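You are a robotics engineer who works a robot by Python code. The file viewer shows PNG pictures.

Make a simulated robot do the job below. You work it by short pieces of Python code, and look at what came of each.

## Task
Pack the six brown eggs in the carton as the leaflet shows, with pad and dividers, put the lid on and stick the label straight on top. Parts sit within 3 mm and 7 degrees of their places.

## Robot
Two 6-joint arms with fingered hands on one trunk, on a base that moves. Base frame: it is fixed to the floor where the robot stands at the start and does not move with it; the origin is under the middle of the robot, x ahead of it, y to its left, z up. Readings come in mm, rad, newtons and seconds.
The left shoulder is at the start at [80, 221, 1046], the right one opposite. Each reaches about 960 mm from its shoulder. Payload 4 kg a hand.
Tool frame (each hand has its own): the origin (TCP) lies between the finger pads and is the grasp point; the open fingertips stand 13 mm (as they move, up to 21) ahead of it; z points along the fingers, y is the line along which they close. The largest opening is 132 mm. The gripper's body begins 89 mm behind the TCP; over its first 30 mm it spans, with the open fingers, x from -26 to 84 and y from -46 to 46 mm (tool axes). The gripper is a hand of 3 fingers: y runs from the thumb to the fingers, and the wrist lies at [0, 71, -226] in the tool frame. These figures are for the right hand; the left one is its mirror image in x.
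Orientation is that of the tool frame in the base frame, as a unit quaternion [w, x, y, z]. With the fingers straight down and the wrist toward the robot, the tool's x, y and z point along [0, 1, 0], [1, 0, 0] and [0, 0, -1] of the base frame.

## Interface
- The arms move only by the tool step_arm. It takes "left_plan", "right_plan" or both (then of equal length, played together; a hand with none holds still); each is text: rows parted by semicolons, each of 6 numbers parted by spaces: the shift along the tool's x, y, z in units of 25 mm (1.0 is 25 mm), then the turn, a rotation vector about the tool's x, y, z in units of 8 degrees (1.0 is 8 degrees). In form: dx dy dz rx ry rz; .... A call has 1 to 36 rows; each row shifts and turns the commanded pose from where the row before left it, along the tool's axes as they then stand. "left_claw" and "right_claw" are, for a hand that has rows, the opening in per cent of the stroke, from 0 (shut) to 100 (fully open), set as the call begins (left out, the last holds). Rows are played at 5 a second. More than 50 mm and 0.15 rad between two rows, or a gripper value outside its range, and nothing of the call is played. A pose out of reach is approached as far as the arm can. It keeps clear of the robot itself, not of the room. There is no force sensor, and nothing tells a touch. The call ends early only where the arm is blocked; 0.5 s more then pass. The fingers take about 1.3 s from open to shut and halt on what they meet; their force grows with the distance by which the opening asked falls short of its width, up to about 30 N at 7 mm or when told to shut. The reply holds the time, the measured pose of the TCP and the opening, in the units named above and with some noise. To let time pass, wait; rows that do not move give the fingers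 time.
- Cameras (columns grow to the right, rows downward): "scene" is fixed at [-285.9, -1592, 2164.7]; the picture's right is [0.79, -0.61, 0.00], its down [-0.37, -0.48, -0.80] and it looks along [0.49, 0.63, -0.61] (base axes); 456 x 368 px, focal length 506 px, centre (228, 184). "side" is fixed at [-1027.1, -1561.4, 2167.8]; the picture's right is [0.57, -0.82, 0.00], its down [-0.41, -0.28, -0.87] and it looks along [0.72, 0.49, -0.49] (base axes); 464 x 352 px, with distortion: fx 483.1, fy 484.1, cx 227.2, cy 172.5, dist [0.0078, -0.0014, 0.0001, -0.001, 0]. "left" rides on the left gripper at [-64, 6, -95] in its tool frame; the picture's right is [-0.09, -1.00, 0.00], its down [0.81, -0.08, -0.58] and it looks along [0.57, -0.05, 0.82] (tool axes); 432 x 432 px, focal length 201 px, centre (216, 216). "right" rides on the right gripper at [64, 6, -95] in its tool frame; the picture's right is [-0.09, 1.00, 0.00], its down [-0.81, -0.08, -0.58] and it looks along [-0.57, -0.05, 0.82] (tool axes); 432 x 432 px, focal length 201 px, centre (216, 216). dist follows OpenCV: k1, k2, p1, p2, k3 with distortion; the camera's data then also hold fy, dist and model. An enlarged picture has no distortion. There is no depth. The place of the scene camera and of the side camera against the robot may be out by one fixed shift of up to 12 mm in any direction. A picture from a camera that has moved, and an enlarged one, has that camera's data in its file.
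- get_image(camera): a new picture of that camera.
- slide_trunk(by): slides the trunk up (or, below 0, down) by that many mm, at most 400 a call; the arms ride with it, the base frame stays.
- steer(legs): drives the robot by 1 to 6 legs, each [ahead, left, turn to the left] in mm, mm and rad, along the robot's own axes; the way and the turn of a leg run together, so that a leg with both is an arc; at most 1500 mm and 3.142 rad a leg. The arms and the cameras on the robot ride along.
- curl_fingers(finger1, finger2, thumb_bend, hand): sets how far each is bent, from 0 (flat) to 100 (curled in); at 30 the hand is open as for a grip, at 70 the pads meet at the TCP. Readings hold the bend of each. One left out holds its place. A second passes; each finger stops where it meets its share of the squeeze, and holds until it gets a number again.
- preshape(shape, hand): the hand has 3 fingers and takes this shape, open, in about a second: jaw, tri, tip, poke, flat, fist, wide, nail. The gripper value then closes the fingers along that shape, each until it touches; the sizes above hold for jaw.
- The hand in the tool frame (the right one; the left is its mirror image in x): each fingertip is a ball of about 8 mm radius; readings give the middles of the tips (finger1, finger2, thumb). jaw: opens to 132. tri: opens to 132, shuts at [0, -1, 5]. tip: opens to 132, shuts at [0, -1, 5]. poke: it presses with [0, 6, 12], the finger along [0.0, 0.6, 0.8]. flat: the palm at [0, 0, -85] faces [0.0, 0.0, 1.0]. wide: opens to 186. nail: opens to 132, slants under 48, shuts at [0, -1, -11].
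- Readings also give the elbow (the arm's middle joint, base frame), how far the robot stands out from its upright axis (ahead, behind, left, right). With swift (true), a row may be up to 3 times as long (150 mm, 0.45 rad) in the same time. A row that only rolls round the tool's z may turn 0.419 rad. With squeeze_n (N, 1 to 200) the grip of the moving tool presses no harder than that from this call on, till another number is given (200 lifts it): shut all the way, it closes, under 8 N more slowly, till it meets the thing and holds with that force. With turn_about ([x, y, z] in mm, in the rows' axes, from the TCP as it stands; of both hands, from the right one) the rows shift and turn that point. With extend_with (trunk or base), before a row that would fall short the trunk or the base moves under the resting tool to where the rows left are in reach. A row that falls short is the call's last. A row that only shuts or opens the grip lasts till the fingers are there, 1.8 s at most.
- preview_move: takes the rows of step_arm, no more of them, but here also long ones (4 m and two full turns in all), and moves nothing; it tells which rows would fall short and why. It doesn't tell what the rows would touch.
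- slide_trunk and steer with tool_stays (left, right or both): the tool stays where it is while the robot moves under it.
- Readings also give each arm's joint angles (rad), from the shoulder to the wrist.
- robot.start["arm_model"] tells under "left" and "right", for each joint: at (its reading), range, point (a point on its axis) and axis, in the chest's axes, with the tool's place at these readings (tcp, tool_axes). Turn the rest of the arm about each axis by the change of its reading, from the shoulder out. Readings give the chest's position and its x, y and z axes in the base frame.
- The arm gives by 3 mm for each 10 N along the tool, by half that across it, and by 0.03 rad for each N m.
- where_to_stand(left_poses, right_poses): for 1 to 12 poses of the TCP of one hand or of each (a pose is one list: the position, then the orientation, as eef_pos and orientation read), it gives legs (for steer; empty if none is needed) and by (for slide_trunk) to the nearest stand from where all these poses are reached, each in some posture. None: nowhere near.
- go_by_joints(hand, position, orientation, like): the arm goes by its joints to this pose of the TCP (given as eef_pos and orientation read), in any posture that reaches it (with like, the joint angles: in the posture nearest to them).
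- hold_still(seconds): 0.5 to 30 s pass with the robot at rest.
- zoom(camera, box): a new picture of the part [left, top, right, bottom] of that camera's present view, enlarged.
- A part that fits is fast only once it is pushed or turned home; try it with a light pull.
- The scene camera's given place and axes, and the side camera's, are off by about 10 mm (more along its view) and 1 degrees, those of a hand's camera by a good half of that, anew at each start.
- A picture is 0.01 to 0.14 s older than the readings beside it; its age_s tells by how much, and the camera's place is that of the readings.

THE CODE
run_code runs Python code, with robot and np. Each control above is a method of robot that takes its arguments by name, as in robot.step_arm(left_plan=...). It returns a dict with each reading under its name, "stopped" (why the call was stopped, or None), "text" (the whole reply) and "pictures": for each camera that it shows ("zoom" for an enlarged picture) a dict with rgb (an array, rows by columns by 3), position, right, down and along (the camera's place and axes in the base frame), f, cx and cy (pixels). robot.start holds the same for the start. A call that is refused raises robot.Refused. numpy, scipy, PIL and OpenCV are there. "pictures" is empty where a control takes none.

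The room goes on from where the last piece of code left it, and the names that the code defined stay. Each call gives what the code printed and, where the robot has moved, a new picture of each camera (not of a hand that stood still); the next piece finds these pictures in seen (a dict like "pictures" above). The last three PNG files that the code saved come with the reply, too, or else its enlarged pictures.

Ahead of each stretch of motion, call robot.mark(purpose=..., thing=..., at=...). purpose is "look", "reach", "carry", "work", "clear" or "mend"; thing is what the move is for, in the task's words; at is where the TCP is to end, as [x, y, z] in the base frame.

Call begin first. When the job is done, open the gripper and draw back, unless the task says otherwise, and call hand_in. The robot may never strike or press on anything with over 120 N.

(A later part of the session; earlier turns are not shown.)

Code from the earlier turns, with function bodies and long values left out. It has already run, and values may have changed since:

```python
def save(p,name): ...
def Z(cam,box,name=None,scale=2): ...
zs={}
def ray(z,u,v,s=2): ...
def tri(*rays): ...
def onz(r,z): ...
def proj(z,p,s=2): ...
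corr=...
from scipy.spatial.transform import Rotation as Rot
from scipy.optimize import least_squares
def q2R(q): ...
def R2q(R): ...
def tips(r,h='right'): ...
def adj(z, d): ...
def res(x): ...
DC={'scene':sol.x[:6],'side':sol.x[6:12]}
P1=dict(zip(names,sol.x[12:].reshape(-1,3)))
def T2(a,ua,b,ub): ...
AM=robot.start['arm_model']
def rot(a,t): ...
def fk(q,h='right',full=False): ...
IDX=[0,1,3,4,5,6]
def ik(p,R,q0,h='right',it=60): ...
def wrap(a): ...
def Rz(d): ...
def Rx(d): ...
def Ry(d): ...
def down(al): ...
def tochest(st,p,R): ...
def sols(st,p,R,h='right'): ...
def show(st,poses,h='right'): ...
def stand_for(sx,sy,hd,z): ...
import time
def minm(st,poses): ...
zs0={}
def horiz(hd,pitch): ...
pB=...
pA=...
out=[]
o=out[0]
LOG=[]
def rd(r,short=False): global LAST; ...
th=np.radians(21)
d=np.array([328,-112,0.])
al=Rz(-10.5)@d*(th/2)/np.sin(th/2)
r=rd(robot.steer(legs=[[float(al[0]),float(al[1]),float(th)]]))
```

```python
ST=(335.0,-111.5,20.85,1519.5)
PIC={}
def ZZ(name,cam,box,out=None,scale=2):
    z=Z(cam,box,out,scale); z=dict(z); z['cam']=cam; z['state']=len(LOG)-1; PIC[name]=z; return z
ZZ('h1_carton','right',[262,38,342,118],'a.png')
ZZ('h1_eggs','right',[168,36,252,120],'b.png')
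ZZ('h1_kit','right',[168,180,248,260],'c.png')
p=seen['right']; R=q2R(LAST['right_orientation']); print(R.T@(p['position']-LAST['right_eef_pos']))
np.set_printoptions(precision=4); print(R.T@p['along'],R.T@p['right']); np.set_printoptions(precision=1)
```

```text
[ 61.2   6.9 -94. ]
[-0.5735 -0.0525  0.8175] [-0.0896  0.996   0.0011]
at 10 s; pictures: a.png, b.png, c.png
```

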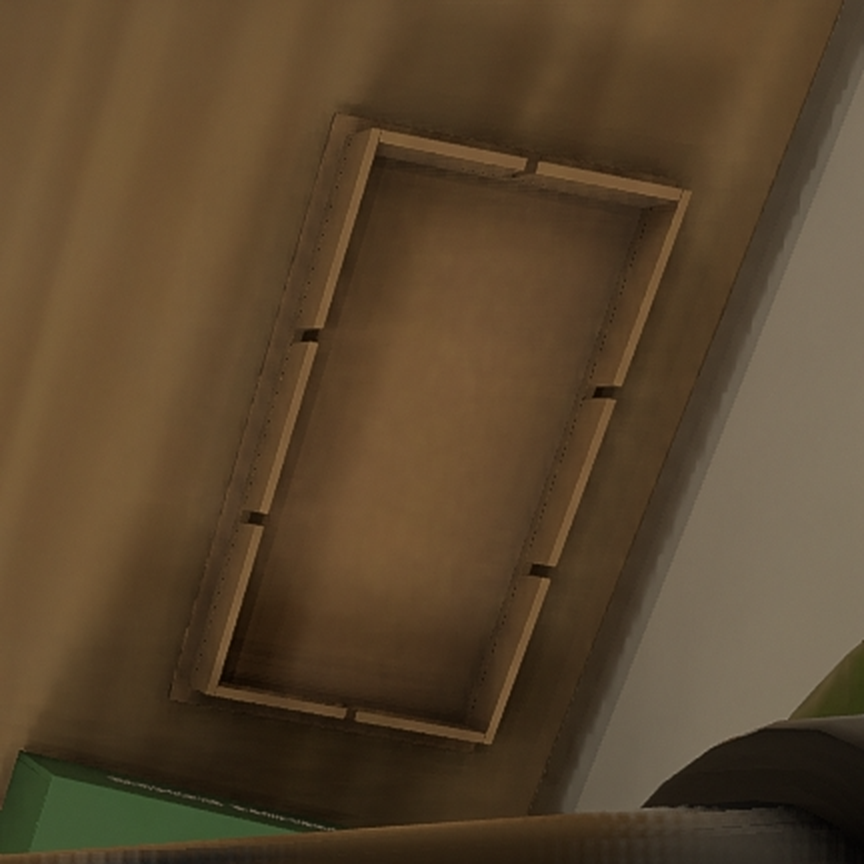

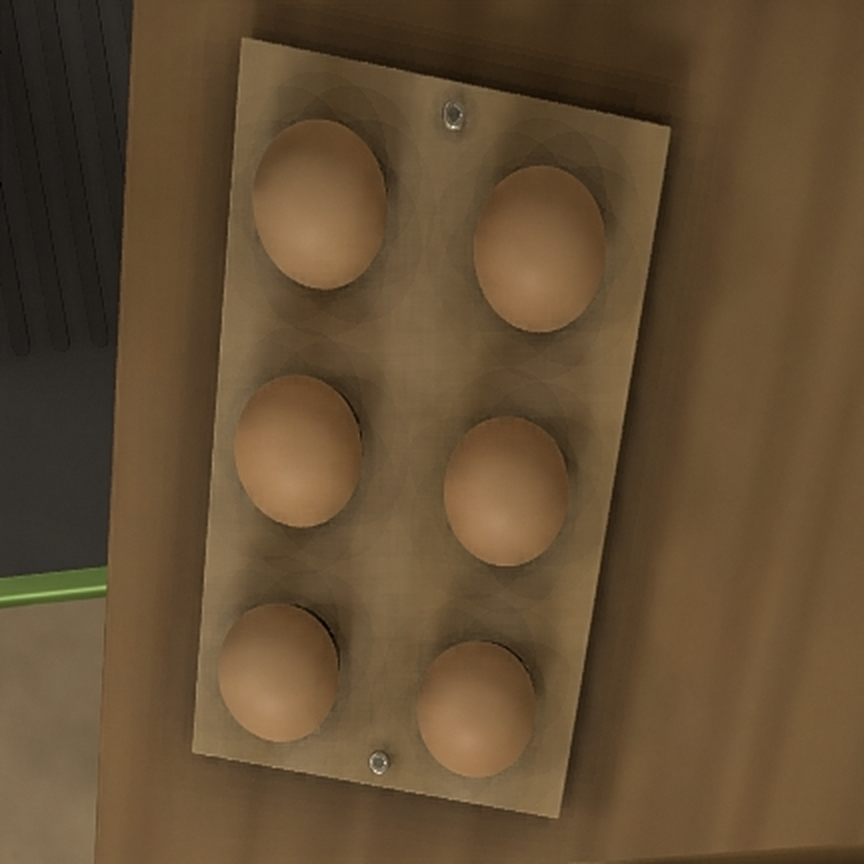

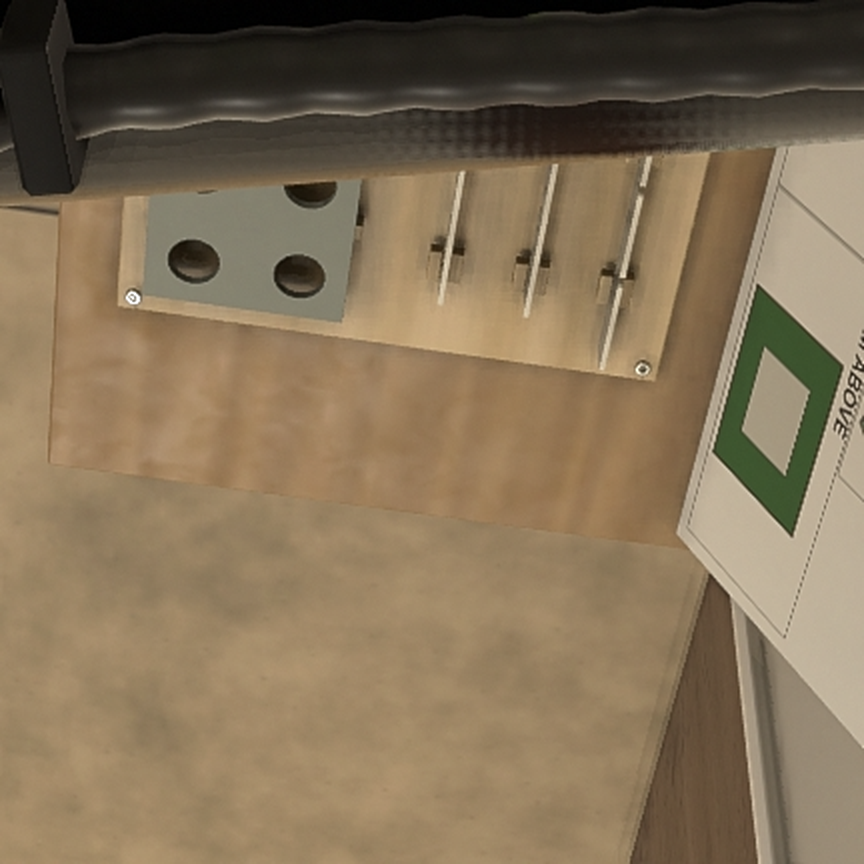

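```python
ZZ('sc_label1','scene',[143,118,193,158],'a.png')
ZZ('side_label1','side',[132,143,182,181],'b.png')
ZZ('side_left1','side',[40,120,116,178],'c.png')
print(proj(adj(PIC['side_left1'],DC['side']),tips(LAST,'left')))
```

```text
[[589.4 290.6]
 [539.  269.1]
 [405.7 517.7]]
at 10 s; pictures: a.png, b.png, c.png
```

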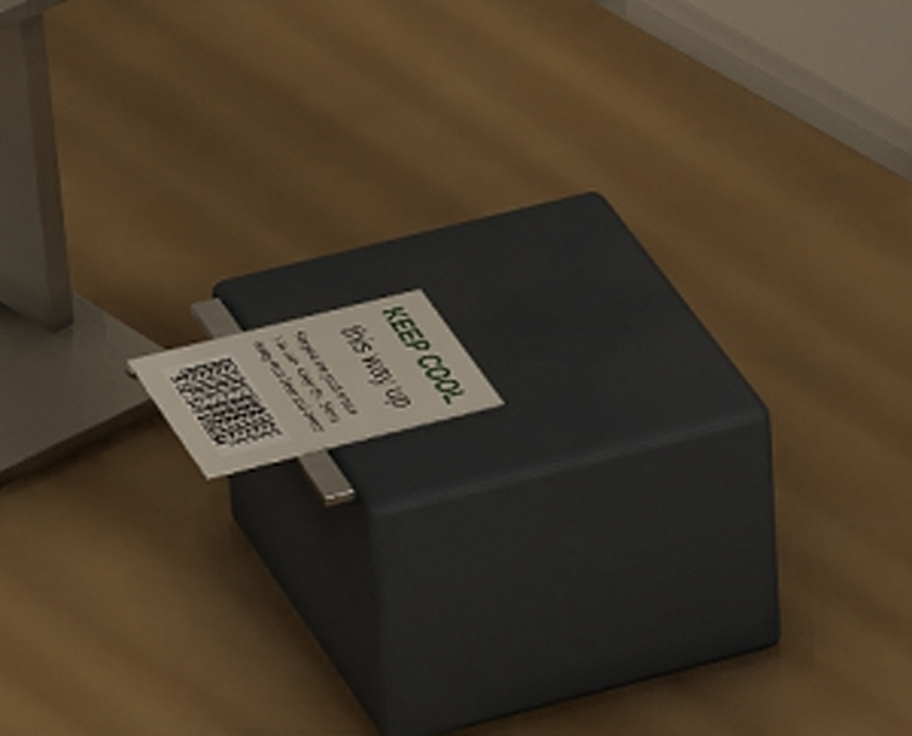

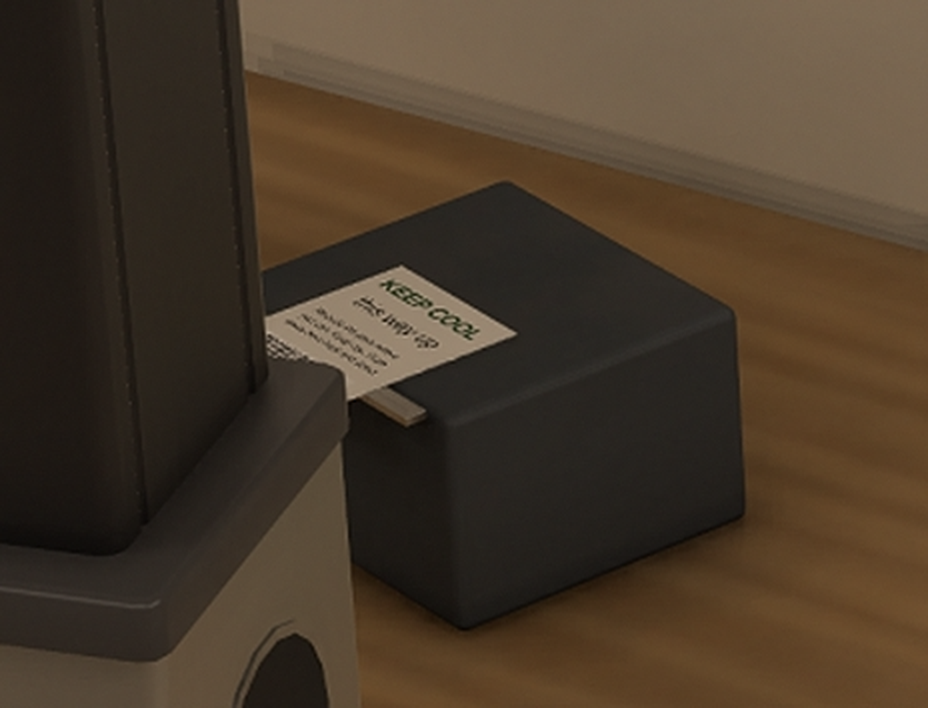

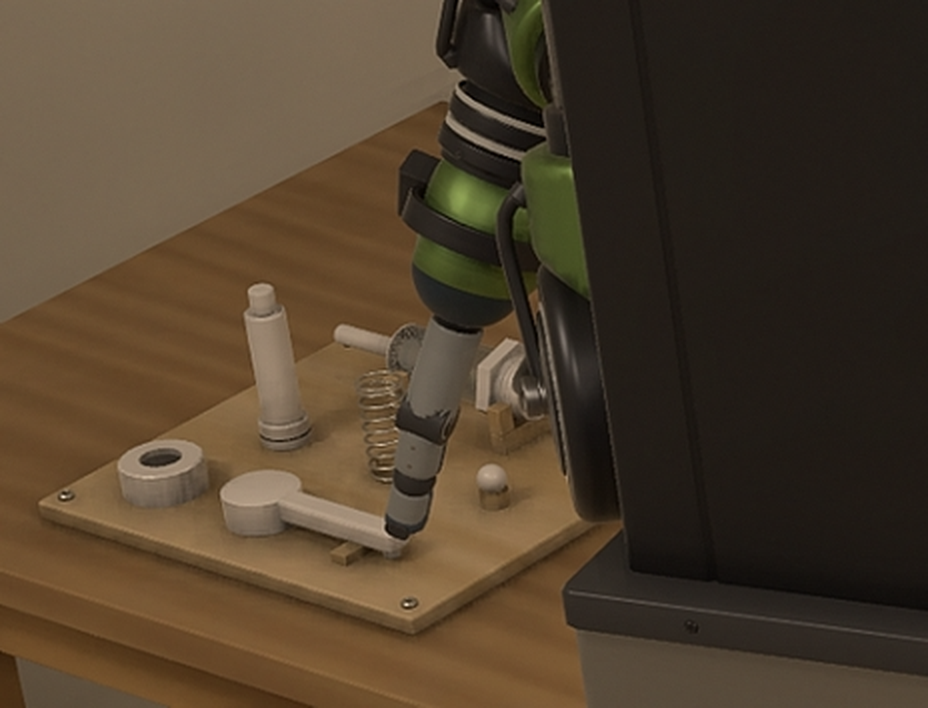

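```python
def curST():
    c=LAST['chest position']; a=LAST['chest axes'][0]
    return (c[0],c[1],np.degrees(np.arctan2(a[1],a[0])),c[2])
def toworld(st,p): return p@Rz(st[2]).T+np.array([st[0],st[1],st[3]])
ST=curST()
pre=np.array([632,-668,915.]); Rpad=down(76.4)@Ry(-8)
qg=sols(ST,pre,Rpad)[0][0]; q0=np.array(LAST['right_joint angles']); print(np.degrees(qg))
p0=np.array(LAST['right_eef_pos'])
for s in np.linspace(0,1,11):
    p,R,pts,_=fk(q0+(qg-q0)*s,full=True); p=toworld(ST,p); u=(pre-p0)/np.linalg.norm(pre-p0)
    print(round(s,1),p,'wrist',toworld(ST,pts[5]),'elbow',toworld(ST,pts[3]),round(np.linalg.norm(np.cross(p-p0,u))))
```

```text
[  87.8   -8.1    0.   103.6  -20.3  -59.8 -135.9]
0.0 [ 649.3 -237.2 1571.5] wrist [ 715.2 -212.1 1797.1] elbow [ 843.4 -168.2 1480.8] 2
0.1 [ 606.4 -242.  1599.7] wrist [ 778.4 -237.  1761.8] elbow [ 847.6 -224.3 1425. ] 50
0.2 [ 607.3 -231.5 1661.9] wrist [ 832.5 -279.4 1715.4] elbow [ 835.  -279.1 1371.3] 65
0.3 [ 671.5 -231.4 1728.6] wrist [ 871.7 -335.8 1658.8] elbow [ 806.7 -327.7 1321. ] 85
0.4 [ 789.  -271.8 1762.8] wrist [ 891.4 -400.9 1593.3] elbow [ 765.2 -365.7 1275.1] 191
0.5 [ 920.3 -368.8 1733.1] wrist [ 888.8 -468.  1520.8] elbow [ 714.2 -389.8 1234.8] 335
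0.6 [1012.5 -509.7 1626.2] wrist [ 863.8 -529.5 1443.5] elbow [ 658.4 -397.6 1201. ] 447
0.7 [1023.6 -654.1 1453.6] wrist [ 818.6 -578.  1363.9] elbow [ 602.7 -388.6 1174.3] 475
0.8 [ 943.1 -749.8 1248.6] wrist [ 757.9 -607.3 1284.6] elbow [ 552.  -363.6 1155.6] 396
0.9 [ 796.2 -757.2 1055.6] wrist [ 688.4 -612.6 1208.5] elbow [ 511.  -324.6 1145.1] 222
1.0 [ 632. -668.  915.] wrist [ 618.1 -591.9 1138.4] elbow [ 483.4 -275.3 1143.1] 0
at 10 s; pictures: none, as the robot has not moved
```

```python
robot.mark(purpose="reach",thing="pad",at=pre.tolist())
try:
    r=rd(robot.go_by_joints(hand="right",position=pre.tolist(),orientation=[float(v) for v in R2q(Rpad)],like=[float(v) for v in qg]))
    CMD=[pre.copy(),Rpad.copy()]
except robot.Refused as e:
    print('refused',e)
```

```text
t 16.9 stopped None p [632.3, -668.8, 913.3] alpha 76.3 z [0.135, -0.032, -0.99] w 131.8
 q [87.0, -8.0, 0.0, 103.0, -21.0, -60.0, -135.0] tips [[11.3, 73.8, 5.3], [-11.8, 73.7, 4.5], [0.1, -74.9, 3.3]] bend [30.0, 30.0, 30.0] chest [332.3, -112.2, 1520.4] base [330.9, -111.8, 0.363]
at 17 s; pictures: scene, right, side
```

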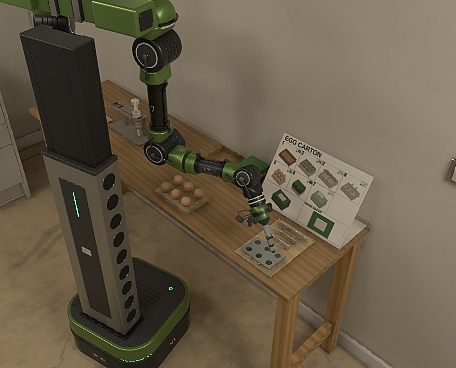

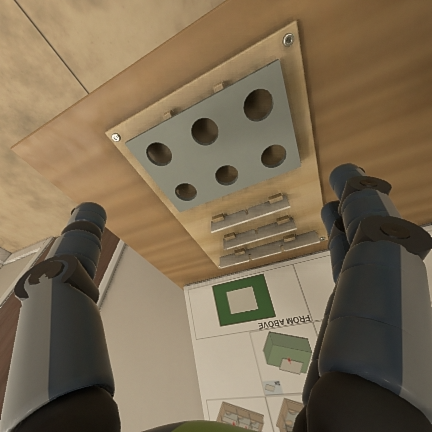

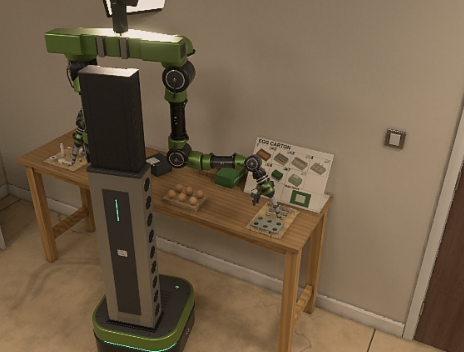

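```python
ZZ('h2_padL','right',[100,95,220,215],'a.png')
ZZ('h2_padR','right',[195,25,345,175],'b.png')
ZZ('h2_div','right',[200,170,340,310],'c.png')
p=seen['right']; R=q2R(LAST['right_orientation']); print(R.T@(p['position']-LAST['right_eef_pos']))
np.set_printoptions(precision=4); print(R.T@p['along'],R.T@p['right']); np.set_printoptions(precision=1)
```

```text
[ 60.9   5.4 -95.3]
[-0.5726 -0.0536  0.8181] [-0.0926  0.9957  0.0004]
at 17 s; pictures: a.png, b.png, c.png
```

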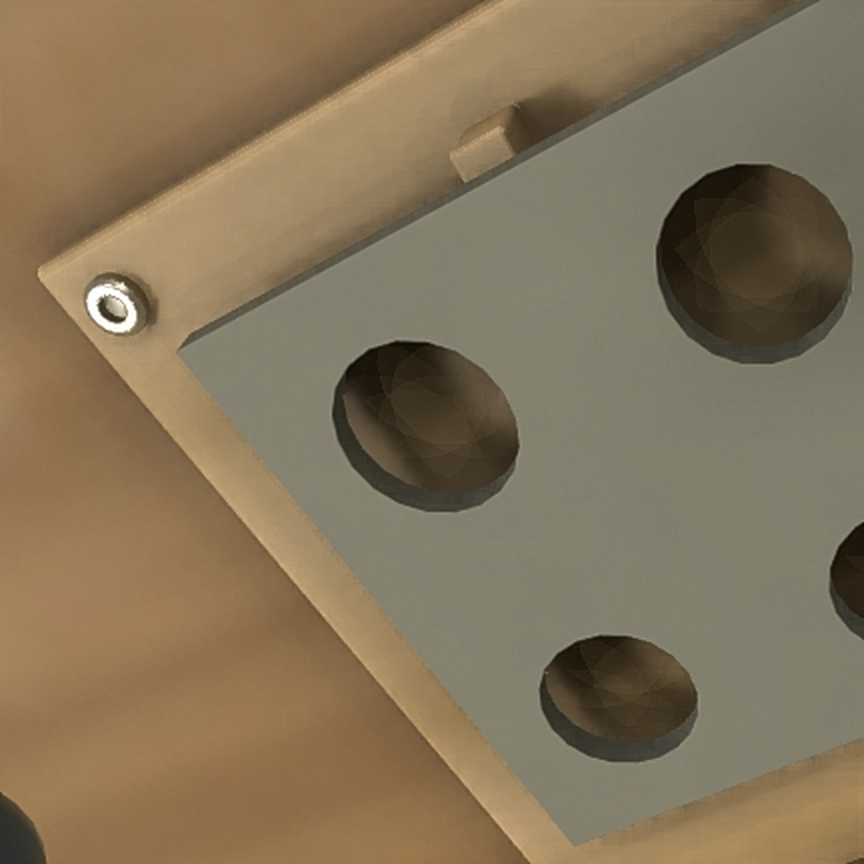

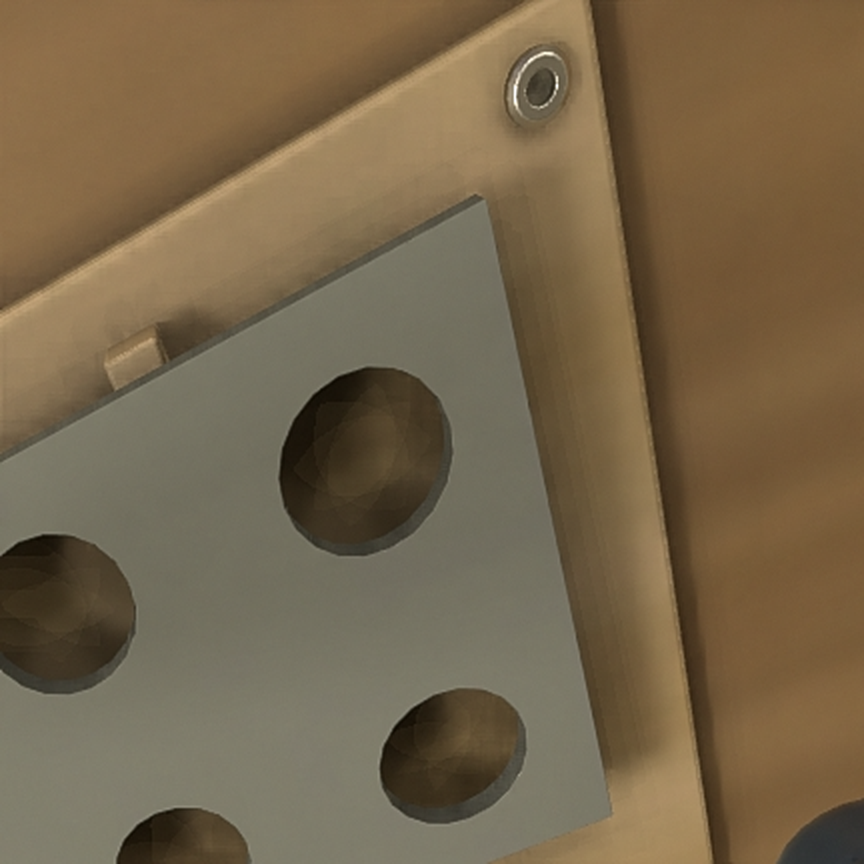

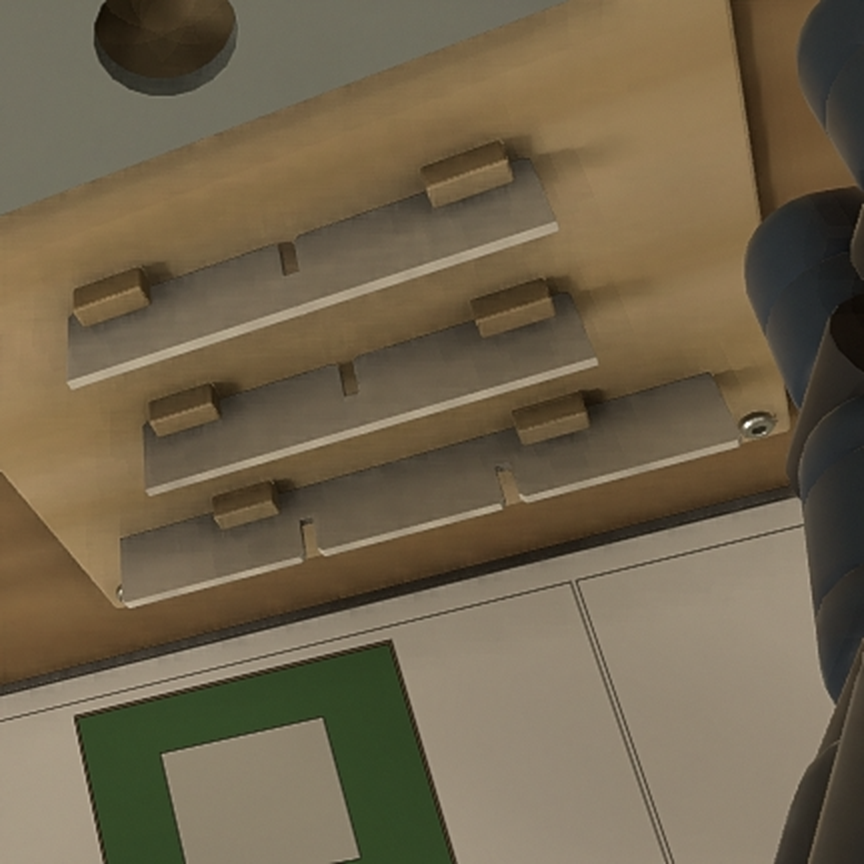

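```python
ZZ('sc_h2','scene',[225,195,301,256],'a.png')
ZZ('side_h2','side',[230,165,306,223],'b.png')
ZZ('h2_fing','right',[310,155,390,235],'c.png')
print(proj(adj(PIC['sc_h2'],DC['scene']),tips(LAST)),proj(adj(PIC['side_h2'],DC['side']),tips(LAST)))
```

```text
[[304.9 358.5]
 [371.7 328.1]
 [574.2 658.3]] [[297.7 476.8]
 [339.6 447.3]
 [599.  623.4]]
at 17 s; pictures: a.png, b.png, c.png
```

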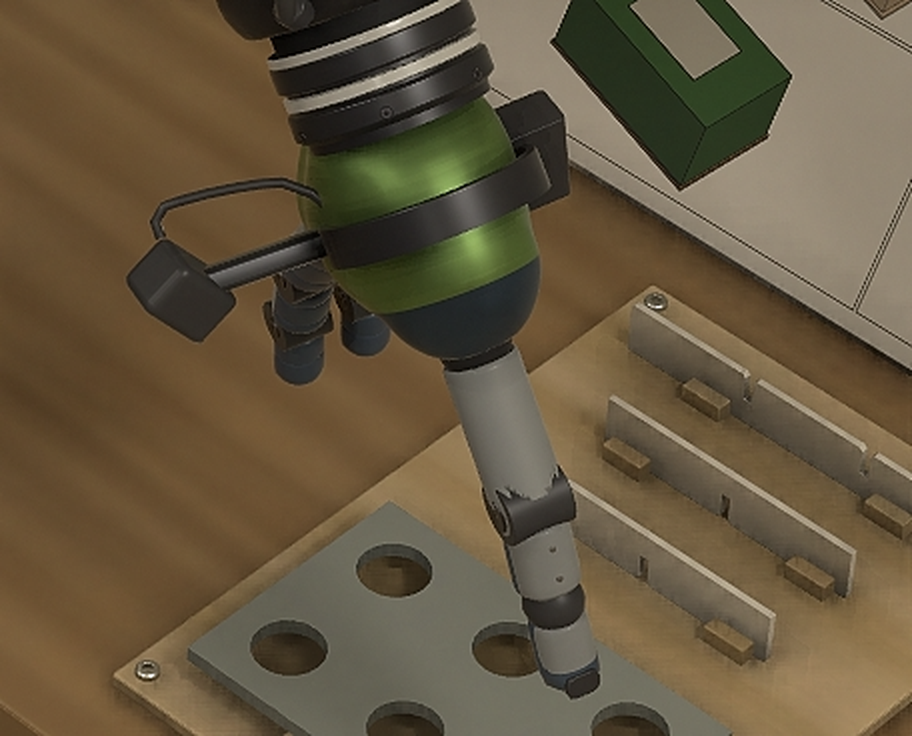

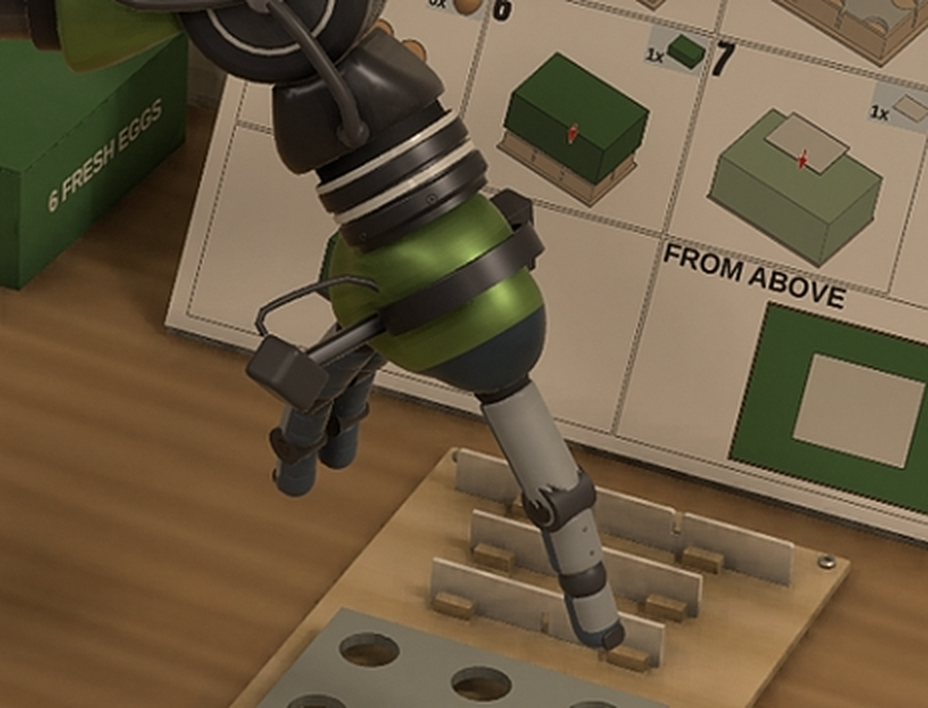

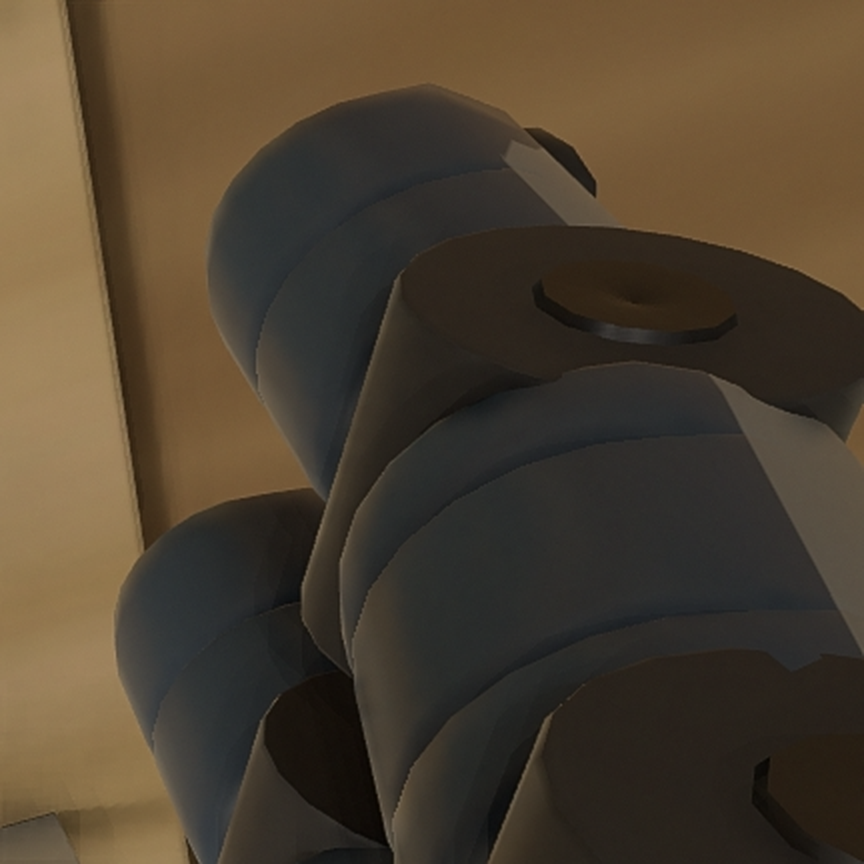

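```python
for k,z in zs.items():
    z=dict(z); z['cam']='scene' if k.startswith('sc') else 'side'; z['state']=-1; PIC[k]=z
for k,z in zs0.items():
    z=dict(z); z['cam']='right'; z['state']=-1; PIC['h0_'+k]=z
def ST_(i): return robot.start if i==-1 else LOG[i]
OBS=[]  # (pic, name, uv, sigma)
for k,(g,a,b) in corr.items():
    sg=4 if k.startswith('egg_') else 2
    OBS+=[('sc_'+g,k,a,sg),('side_'+g,k,b,sg)]
def ob(pic,sg=2,**kw):
    for k,v in kw.items(): OBS.append((pic,k,v,sg))
ob('h1_carton',carton_top_nearleft=(372,128),carton_top_farleft=(691,191),carton_top_farright=(490,743),carton_top_nearright=(205,693),carton_flange_nearleft=(336,113))
ob('h1_carton',4,lid_top_nl=(50,770),lid_bot_nl=(22,751))
ob('h1_eggs',eggtray_fr=(559,818),eggtray_nr=(193,751),eggscrew=(378,762),eggtray_nl=(242,38),eggtray_fl=(670,127))
ob('side_eggs',eggtray_nl=(248,404))
ob('h1_kit',screw_nr=(133,297),screw_fr=(642,369),pad_fr=(343,321),tab_nr=(49,462),s1_r=(441,304),s2_r=(526,317),long_r=(603,368))
ob('h2_padL',pad_nr=(178,350),pad_fr=(575,847),screw_nr=(113,307))
ob('h2_padR',pad_nl=(487,202),pad_fl=(612,816),screw_nl=(538,87))
ob('h2_div',3,s1_r=(70,386),s1_l=(557,227),s2_r=(148,492),s2_l=(597,361),long_r=(126,603),long_l=(737,443),screw_fl=(757,426))
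ob('sc_kit',screw_fl=(492,82))
TIPOBS=[('sc_hand0',2,(220,627),5),('sc_hand0',1,(698,459),3),('sc_hand0',0,(659,423),4),('side_hand0',2,(248,600),5),('side_hand0',1,(563,433),3),('side_hand0',0,(515,416),3),
('sc_h2',0,(299,360),2.5),('sc_h2',1,(365,331),2.5),('sc_h2',2,(568,666),6),('side_h2',0,(294,476),2.5),('side_h2',1,(336,448),2.5),('side_h2',2,(595,625),5)]
SIL=[('h2_fing',0,[(208,265),(222,205),(270,145),(345,101),(428,84)]),('h2_fing',1,[(115,625),(130,575),(175,525),(250,495)]),('h0_thumb',2,[(552,225),(540,180),(500,143),(440,123),(380,128)])]
level=[['pad_fl','pad_nl','pad_nr','pad_fr'],['lid_top_nl','lid_top_nr','lid_top_fr','lid_top_fl'],['screw_nl','screw_nr','screw_fr','screw_fl'],
['carton_top_nearleft','carton_top_farleft','carton_top_farright','carton_top_nearright'],['tab_nr','tab_fr','lid_bot_nr','lid_bot_nl'],['long_l','long_r'],['s1_l','s1_r','s2_l','s2_r'],['egg_nr','egg_fr','egg_nm','egg_fm'],['eggtray_nr','eggtray_fr','eggtray_nl','eggtray_fl']]
vert=[('lid_top_nl','lid_bot_nl'),('lid_top_nr','lid_bot_nr')]
def camM(z):
    C=np.stack([z['right'],z['down'],z['along']],1).astype(float); U,_,Vt=np.linalg.svd(C); return U@Vt
def Gmean():
    ts=[];Rs=[];done=set()
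    for z in PIC.values():
        if z['cam']=='right' and z['state'] not in done:
            done.add(z['state']); s=ST_(z['state']); R=q2R(s['right_orientation'])
            ts.append(R.T@(z['position']-np.array(s['right_eef_pos']))); Rs.append(R.T@camM(z))
    return np.mean(ts,0),Rot.from_matrix(Rs).mean().as_matrix(),np.array(ts)
def toolpose(i,G):
    s=ST_(i); p=np.array(s['right_eef_pos']); R=q2R(s['right_orientation'])
    for z in PIC.values():
        if z['cam']=='right' and z['state']==i:
            R2=camM(z)@G[1].T; p2=z['position']-R2@G[0]
            R=Rot.from_matrix([R,R2]).mean([1-WC,WC]).as_matrix(); p=p*(1-WC)+p2*WC; break
    return p,R
WC=0.5
BA={'P':dict(P1),'scene':DC['scene'],'side':DC['side'],'hand':np.zeros(6),'st':{}}
def mkcam(z,B,G,TP):
    if z['cam']!='right': return adj(z,B[z['cam']])
    p,R=TP[z['state']]; h=B['hand']
    C=R@G[1]@Rot.from_rotvec(h[:3]).as_matrix()
    o=dict(z); o['right'],o['down'],o['along']=C[:,0],C[:,1],C[:,2]; o['position']=p+R@(G[0]+h[3:]); return o
def runBA(sp=0.5,sr=0.0015,verbose=True):
    global G,TPS,CAM
    G=Gmean(); used=sorted({o[0] for o in OBS}|{o[0] for o in TIPOBS}|{o[0] for o in SIL})
    sts=sorted({PIC[k]['state'] for k in used if PIC[k]['cam']=='right'}|{PIC[o[0]]['state'] for o in TIPOBS})
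    base={i:toolpose(i,G) for i in sts}
    nm=sorted({o[1] for o in OBS})
    for k in nm:
        if k not in BA['P']:
            rs=[ray(mkcam(PIC[o[0]],BA,G,base),*o[2]) for o in OBS if o[1]==k]
            BA['P'][k]=tri(*rs)[0] if len(rs)>1 else onz(rs[0],820)
    def unpack(x):
        B={'scene':x[:6],'side':x[6:12],'hand':x[12:18],'r':x[18]}
        B['st']={i:x[19+6*j:25+6*j] for j,i in enumerate(sts)}
        B['P']=dict(zip(nm,x[19+6*len(sts):].reshape(-1,3)))
        TP={i:(base[i][0]+B['st'][i][3:],Rot.from_rotvec(B['st'][i][:3]).as_matrix()@base[i][1]) for i in sts}
        return B,TP
    def f(x,lab=False):
        B,TP=unpack(x); P=B['P']; C={k:mkcam(PIC[k],B,G,TP) for k in used}; r=[]; L=[]
        for pic,k,uv,sg in OBS: r+=list((proj(C[pic],P[k])-uv)/sg); L+=[(pic,k)]*2
        for pic,t,uv,sg in TIPOBS:
            i=PIC[pic]['state']; p,R=TP[i]; r+=list((proj(C[pic],p+R@np.array(ST_(i)['right_fingertips'][t]))-uv)/sg); L+=[(pic,t)]*2
        for pic,t,uvs in SIL:
            i=PIC[pic]['state']; p,R=TP[i]; c=p+R@np.array(ST_(i)['right_fingertips'][t])
            for uv in uvs:
                o,d=ray(C[pic],*uv); r.append((np.linalg.norm(np.cross(c-o,d))-B['r'])/0.8); L.append((pic,t))
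        r.append((B['r']-8.2)/0.4); L.append('r')
        for Lv in level:
            zz=np.array([P[k][2] for k in Lv]); r+=list((zz-zz.mean())/0.2); L+=Lv
        for a,b in vert: r+=list((P[a]-P[b])[:2]/0.3); L+=[a,a]
        if lab: return np.array(r),L
        for c in ('scene','side'): r+=list(B[c][:3]/0.012)+list(B[c][3:]/np.array([10,10,18]))
        r+=list(B['hand'][:3]/0.007)+list(B['hand'][3:]/4)
        for i in sts: r+=list(B['st'][i][:3]/sr)+list(B['st'][i][3:]/sp)
        return np.array(r)
    x0=np.concatenate([BA['scene'],BA['side'],BA['hand'],[8.2]]+[BA['st'].get(i,np.zeros(6)) for i in sts]+[BA['P'][k] for k in nm])
    xs=np.r_[np.tile([.005]*3+[3]*3,3),1,np.tile([.002]*3+[1]*3,len(sts)),np.ones(3*len(nm))]
    s=least_squares(f,x0,x_scale=xs,loss='soft_l1',f_scale=2,max_nfev=25)
    B,TPS=unpack(s.x); P=BA['P']; P.update(B['P']); BA.update(B); BA['P']=P
    sdv=np.sqrt(np.diag(np.linalg.inv(s.jac.T@s.jac))); BA['sd']=dict(zip(nm,sdv[19+6*len(sts):].reshape(-1,3)))
    r,L=f(s.x,True)
    if verbose:
        print('cost %.1f n %d'%(s.cost,len(r)),'hand rot',np.degrees(B['hand'][:3]).round(2).tolist(),'cam in tool',G[0]+B['hand'][3:],'sd',sdv[15:18],'r %.2f'%B['r'])
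        print('worst',[(L[i],round(r[i],1)) for i in np.argsort(-abs(r))[:6]])
        for i in sts: print(' st',i,np.degrees(B['st'][i][:3]).round(2).tolist(),B['st'][i][3:])
def C(name):
    z=PIC[name]; i=z['state']
    return mkcam(z,BA,G,{i:TPS[i] if i in TPS else toolpose(i,G)} if z['cam']=='right' else None)
t=time.time(); runBA(); print(time.time()-t)
for k in sorted(BA['sd']): print(k,BA['P'][k],BA['sd'][k])
```

```text
cost 19.0 n 277 hand rot [-0.03, -0.29, -0.29] cam in tool [ 63.7   8.1 -96.3] sd [0.5 0.5 0.6] r 8.34
worst [(('sc_kit', 'pad_fr'), np.float64(-1.5)), (('side_hand0', 2), np.float64(-1.2)), (('sc_carton', 'carton_top_farright'), np.float64(-1.1)), (('h0_thumb', 2), np.float64(1.1)), (('h1_carton', 'lid_top_nl'), np.float64(1.0)), (('side_tabR', 'tab_fr'), np.float64(-1.0))]
 st -1 [0.0, -0.01, 0.01] [-0.  -0.1 -0.1]
 st 2 [-0.02, -0.0, -0.05] [-0.  -0.1  0. ]
 st 3 [0.01, 0.02, 0.02] [-0.   0.2  0. ]
19.875144958496094
carton_flange_nearleft [854.5 -39.8 800.7] [1.7 1.  1.7]
carton_top_farleft [959.5 -31.8 827.4] [1.8 1.1 1.6]
carton_top_farright [ 978.2 -179.7  827.3] [1.6 1.  1.5]
carton_top_nearleft [860.2 -44.3 827.4] [1.6 1.  1.6]
carton_top_nearright [ 878.1 -192.   827.4] [1.5 1.  1.6]
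egg_fm [ 638.7 -200.6  837.8] [2.8 3.  2.6]
egg_fr [ 646.4 -265.   837.8] [2.8 2.9 2.6]
egg_nm [ 569.  -208.4  837.8] [2.6 3.  2.6]
egg_nr [ 576.2 -273.3  837.8] [2.6 2.8 2.6]
eggscrew [ 616.5 -292.6  821.9] [1.1 0.8 1.2]
eggtray_fl [662.9 -94.5 819.4] [1.5 0.9 1. ]
eggtray_fr [ 685.3 -292.9  819.4] [1.2 0.8 1. ]
eggtray_nl [ 528.4 -109.8  819.4] [1.4 0.9 1. ]
eggtray_nr [ 550.8 -307.9  819.4] [1.1 0.8 1. ]
leaf_nr [ 890.9 -826.1  809.5] [6.  3.4 5.7]
lid_bot_nl [ 830.9 -226.2  799.6] [1.4 1.  1.2]
lid_bot_nr [ 839.8 -333.   799.6] [1.4 1.1 1.2]
lid_top_fl [ 986.3 -214.6  860.5] [2.  1.5 1.2]
lid_top_fr [ 994.7 -320.8  860.5] [1.9 1.4 1.2]
lid_top_nl [ 830.8 -226.2  860.5] [1.4 1.  1.2]
lid_top_nr [ 839.8 -333.   860.5] [1.4 1.1 1.2]
long_l [ 805.6 -578.1  825.7] [1.3 0.9 1.1]
long_r [ 822.5 -724.7  825.6] [1.1 0.9 1.1]
pad_fl [ 682.7 -594.9  821.8] [0.9 0.7 0.9]
pad_fr [ 698.6 -735.3  821.8] [0.9 0.7 0.9]
pad_nl [ 590.4 -605.2  821.8] [0.7 0.7 0.9]
pad_nr [ 605.9 -745.4  821.8] [0.7 0.7 0.9]
s1_l [ 728.3 -610.5  826.3] [1.1 0.8 1. ]
s1_r [ 740.  -710.2  826.3] [1.  0.8 1. ]
s2_l [ 768.2 -605.9  826.3] [1.2 0.8 1. ]
s2_r [ 779.6 -705.6  826.3] [1.  0.8 1. ]
screw_fl [ 825.2 -567.3  808.4] [1.4 0.9 1. ]
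screw_fr [ 843.9 -730.7  808.3] [1.1 1.  1. ]
screw_nl [ 583.2 -594.9  808.3] [0.7 0.7 1. ]
screw_nr [ 601.6 -757.6  808.4] [0.8 0.7 0.9]
tab_fr [1082.1 -816.   799.6] [2.5 1.7 1.2]
tab_nr [ 577.6 -872.9  799.6] [1.2 1.1 1.2]
at 17 s; pictures: none, as the robot has not moved
```

```python
P=BA['P']; zt=P['pad_nl'][2]
def circ(pts):
    pts=np.array(pts)[:,:2]; A_=np.c_[2*pts,np.ones(len(pts))]; s=np.linalg.lstsq(A_,(pts**2).sum(1),rcond=None)[0]; return s[:2],np.sqrt(s[2]+s[0]**2+s[1]**2)
c=C('h2_padL'); print('hole nr',circ([onz(ray(c,*uv),zt) for uv in [(333,410),(400,341),(519,440),(445,512),(350,365),(490,370),(360,475)]]))
print('hole fr',circ([onz(ray(c,*uv),zt) for uv in [(540,692),(610,634),(698,705),(625,762)]]))
print('hole nm',circ([onz(ray(c,*uv),zt) for uv in [(656,260),(752,164),(853,265),(757,364)]]))
print('thick',[ (t,proj(c,P['pad_nr']-[0,0,t]).round()) for t in (4,5,6,7)])
c=C('h2_padR'); print('hole fl',circ([onz(ray(c,*uv),zt) for uv in [(380,765),(468,688),(526,745),(440,823)]]))
print('hole nl',circ([onz(ray(c,*uv),zt) for uv in [(279,475),(378,367),(452,448),(353,556)]]))
print('thick',[ (t,proj(c,P['pad_nl']-[0,0,t]).round()) for t in (4,5,6,7)])
robot.mark(purpose="reach",thing="pad",at=[643,-670,834])
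r=rd(robot.curl_fingers(finger1=88,finger2=42.5,thumb_bend=42.5,hand="right"))
```

```text
hole nr (array([ 625.6, -721.1]), np.float64(12.0554713194666))
hole fr (array([ 673.8, -715.8]), np.float64(11.94354476422959))
hole nm (array([ 620.1, -673.1]), np.float64(11.946627268368152))
thick [(4, array([188., 337.])), (5, array([191., 334.])), (6, array([193., 331.])), (7, array([196., 328.]))]
hole fl (array([ 662.9, -619.4]), np.float64(11.933815368866599))
hole nl (array([ 614.7, -624.9]), np.float64(11.946606990117113))
thick [(4, array([479., 198.])), (5, array([477., 197.])), (6, array([476., 196.])), (7, array([474., 196.]))]
t 18.3 stopped None p [631.9, -669.7, 914.2] alpha 76.4 z [0.133, -0.034, -0.991] w 38.4
 q [87.0, -8.0, 0.0, 103.0, -21.0, -60.0, -135.0] tips [[11.7, -4.1, -0.9], [-11.6, 55.3, 5.4], [-0.3, -56.3, 4.8]] bend [76.0, 41.0, 41.0] chest [332.3, -112.2, 1520.4] base [330.9, -111.8, 0.363]
at 18 s; pictures: scene, right, side
```

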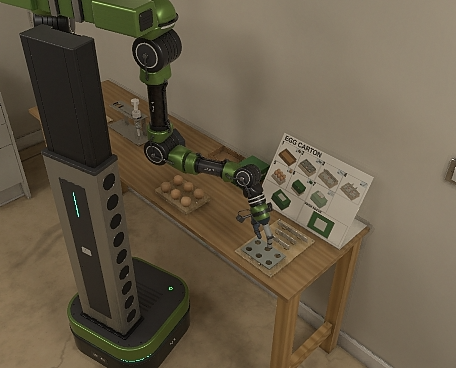

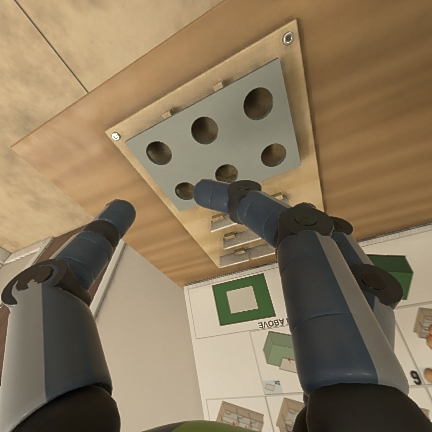

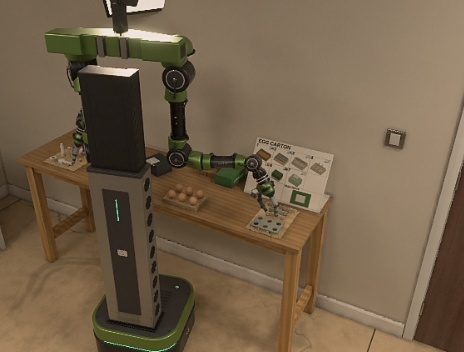

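```python
print(LAST['text'])
ZZ('sc_h3','scene',[228,205,304,266],'a.png')
ZZ('side_h3','side',[232,175,308,233],'b.png')
ZZ('h3_all','right',[60,130,360,430],'c.png')
print(PIC['h3_all']['position'],seen['right']['position'],PIC['h2_div']['position'])
```

```text
time_s: 18.3
left_eef_pos: [443.2, 388.4, 974.6]
left_orientation: [-0.049, 0.55, 0.797, 0.243]
left_gripper_width: 132.0
left_shape: jaw
left_bend: [30.0, 30.0, 30.0]
left_fingertips: [[-12.4, 74.5, 5.1], [11.9, 74.7, 5.0], [-0.6, -74.3, 4.1]]
left_joint angles: [0.576, -0.401, 0.0, 2.19, -0.487, -1.892, -0.583]
left_elbow: [263.9, 33.0, 1159.8]
right_eef_pos: [631.9, -669.7, 914.2]
right_orientation: [0.068, 0.118, 0.991, -0.009]
right_gripper_width: 38.4
right_shape: fingers
right_bend: [76.0, 41.0, 41.0]
right_fingertips: [[11.7, -4.1, -0.9], [-11.6, 55.3, 5.4], [-0.3, -56.3, 4.8]]
right_joint angles: [1.52, -0.136, 0.0, 1.803, -0.363, -1.047, -2.356]
right_elbow: [481.5, -278.2, 1144.5]
trunk travel left (down, up): [-773.0, 67.0]
robot x, y, heading: [330.9, -111.8, 0.363]
stands out: [366.0, 290.0, 447.0, 693.0]
chest position: [332.3, -112.2, 1520.4]
chest axes: [[0.9342, 0.3568, -0.0005], [-0.3568, 0.9342, 0.0005], [0.0006, -0.0003, 1.0]]
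[ 562.3 -646.2  999.9] [ 562.3 -646.2  999.9] [ 562.1 -646.2  999.2]
at 18 s; pictures: a.png, b.png, c.png
```

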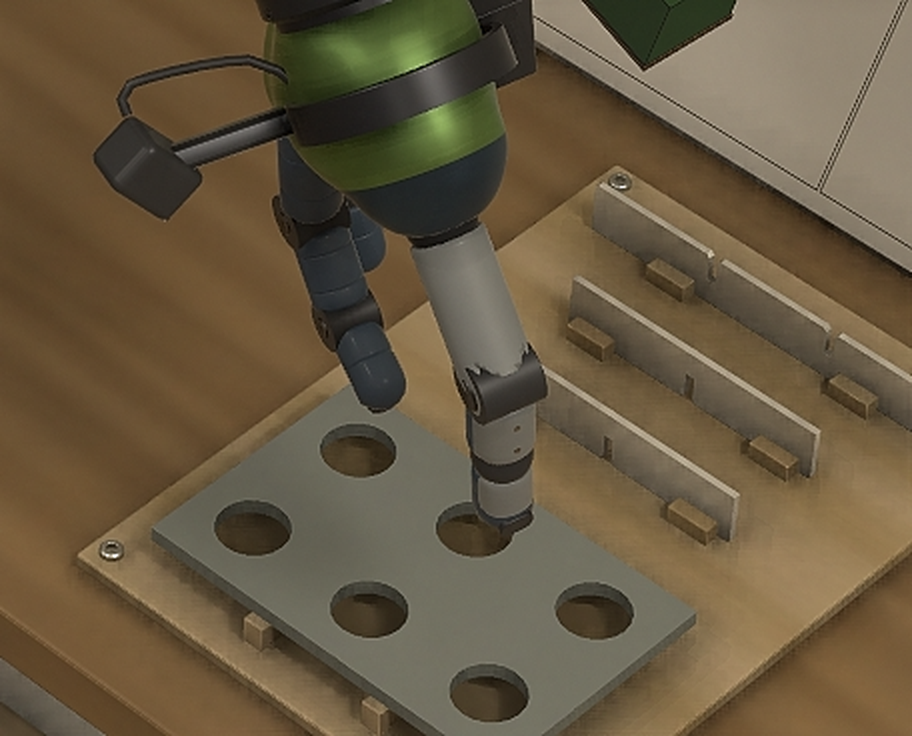

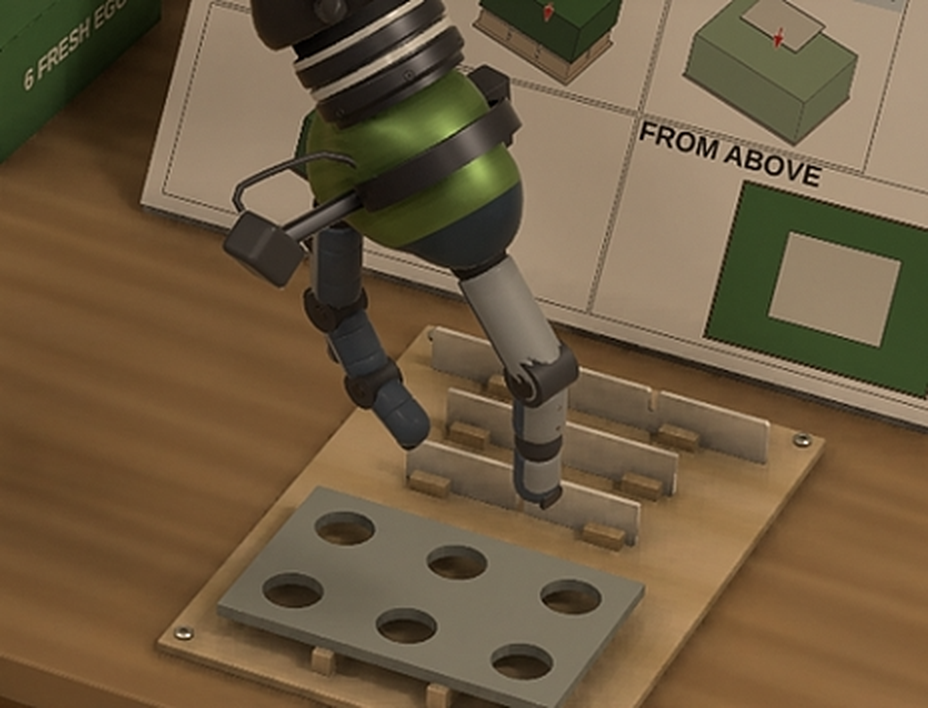

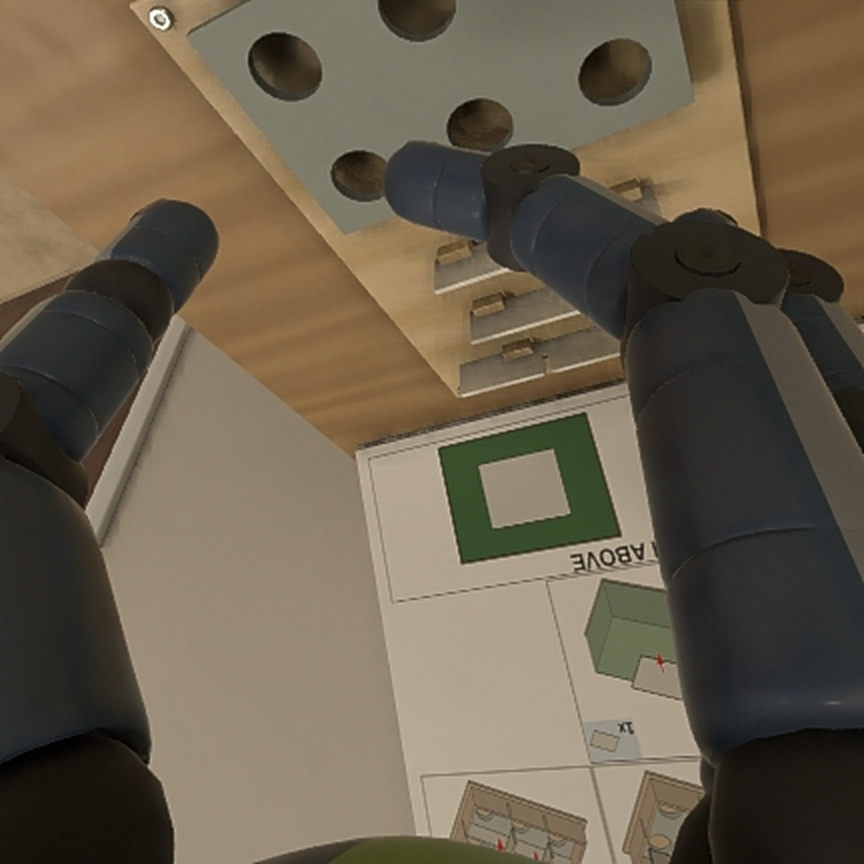

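```python
print(proj(C('h3_all'),tips(LAST)),proj(C('side_h3'),tips(LAST)),proj(C('sc_h3'),tips(LAST)))
r=robot.get_image(camera='right'); print(r['text'],r['pictures']['right']['position'],r['pictures']['right']['age_s'])
print(r['pictures']['right']['along']*1000,PIC['h2_div']['along']*1000)
```

```text
[[413.3 183.2]
 [705.  243.3]
 [178.4 238.8]] [[412.5 428.9]
 [345.2 348.5]
 [535.2 483.8]] [[378.7 390.4]
 [356.2 250.8]
 [500.6 501.8]]
taken [ 562.3 -646.2  999.9] 0.076
[ 647.5 -212.4 -731.9] [ 648.5 -212.7 -730.9]
at 18 s; pictures: none, as the robot has not moved
```

```python
from scipy.spatial.transform import Slerp
def plan(wps,v=36.,w=0.13,blend=0.35,ease=2.0,start=None,minrows=2):
    """wps: list of (p,R[,v]); returns poses, one per row, on a smoothed path"""
    s0=start or CMD
    ps=[np.array(s0[0],float)]+[np.array(a[0],float) for a in wps]; Rs=[s0[1]]+[a[1] for a in wps]
    T=[0]
    for i,a in enumerate(wps):
        vv=a[2] if len(a)>2 else v
        T.append(T[-1]+max(np.linalg.norm(ps[i+1]-ps[i])/vv,Rot.from_matrix(Rs[i].T@Rs[i+1]).magnitude()/w,1e-3))
    T=np.array(T); sl=Slerp(T,Rot.from_matrix(Rs)); ps=np.array(ps)
    n=max(minrows,int(np.ceil(T[-1]+ease))); h=ease/2
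    out=[]
    for t in np.linspace(-h,T[-1]+h,n+1)[1:]:
        tt=np.clip(t+np.linspace(-h,h,21),0,T[-1])
        out.append((np.stack([np.interp(tt,T,ps[:,k]) for k in range(3)],1).mean(0),sl(tt).mean().as_matrix()))
    return out
def rows(poses,start=None):
    p,R=start or CMD; out=[]
    for p2,R2 in poses:
        d=R.T@(p2-p); r=Rot.from_matrix(R.T@R2).as_rotvec()
        assert np.linalg.norm(d)<49.5 and np.linalg.norm(r)<0.149,(d,r)
        out.append(' '.join('%.4f'%x for x in np.r_[d/25,np.degrees(r)/8])); p,R=p2,R2
    return out
def margins(poses):
    st=curST(); q=np.array(LAST['right_joint angles']); rg=np.array(AM['right']['range']); m=[]
    for p,R in poses:
        q,e=ik(*tochest(st,p,R),q); mm=np.minimum(q[IDX]-rg[IDX,0],rg[IDX,1]-q[IDX]); m.append((round(np.degrees(mm.min())) if e<1e-3 else -99,int(mm.argmin())))
    return min(m),np.degrees(q[IDX]).round()
def fly(wps,claw=None,squeeze=None,hold=0,dry=False,**kw):
    global CMD
    po=plan(wps,**kw) if wps else []
    po+= [po[-1] if po else tuple(CMD)]*hold
    rs=rows(po)
    if dry:
        print(len(rs),'rows, margin',margins(po)); print(robot.preview_move(right_plan='; '.join(rs[:36]))['text']); return po
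    for i in range(0,len(rs),36):
        a=dict(right_plan='; '.join(rs[i:i+36]))
        if claw is not None and i==0: a['right_claw']=float(claw)
        if squeeze is not None and i==0: a['squeeze_n']=float(squeeze)
        r=robot.step_arm(**a)
        CMD=list(po[min(i+36,len(po))-1]); rd(r)
        e=np.array(r['right_eef_pos'])-CMD[0]; er=np.degrees(Rot.from_matrix(q2R(r['right_orientation'])@CMD[1].T).as_rotvec())
        print(' err',e,er.round(2).tolist(),'rows',len(rs))
        if r['stopped'] or np.linalg.norm(e)>6: print(r['text'][:300]); break
    return r
hA=np.array([625.6,-721.1,zt]); hB=np.array([662.9,-619.4,zt])
tA=np.array([-0.3,-55,4.8]); tB=np.array([-11.6,54,5.4])
def frame(u,n):
    u=u/np.linalg.norm(u); n=n-u*(u@n); n/=np.linalg.norm(n); return np.stack([np.cross(u,n),u,n],1)
Ft=frame(tB-tA,np.array([0,0,1.])); Fw=frame(hB-hA,np.array([0,0,-1.]))@Ry(-8)
Rpad=Fw@Ft.T; ppad=(hA+hB)/2+[0,0,0.3]-Rpad@((tA+tB)/2); print(ppad,Rpad[:,2])
robot.mark(purpose="reach",thing="pad",at=ppad.tolist())
r=fly([(ppad+[0,0,35],Rpad),(ppad+[0,0,15],Rpad,15)],squeeze=10)
print(tips(r))
```

```text
[ 638.  -668.1  826.3] [ 0.1 -0.  -1. ]
t 20.0 stopped None p [639.7, -667.5, 840.1] alpha 75.9 z [0.131, -0.044, -0.99] w 31.9
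 q [86.0, -6.0, 0.0, 89.0, -26.0, -49.0, -127.0] tips [[11.8, -14.1, -13.9], [-11.6, 55.3, 5.4], [-0.3, -56.3, 4.8]] bend [84.0, 41.0, 41.0] chest [332.3, -112.2, 1520.4] base [330.9, -111.8, 0.363]
 err [ 1.7  0.6 -1.2] [-0.11, 0.08, 0.14] rows 5
[[ 623.1 -677.7  852.4]
 [ 665.  -616.9  835.7]
 [ 626.9 -722.4  836. ]]
at 20 s; pictures: scene, right, side
```

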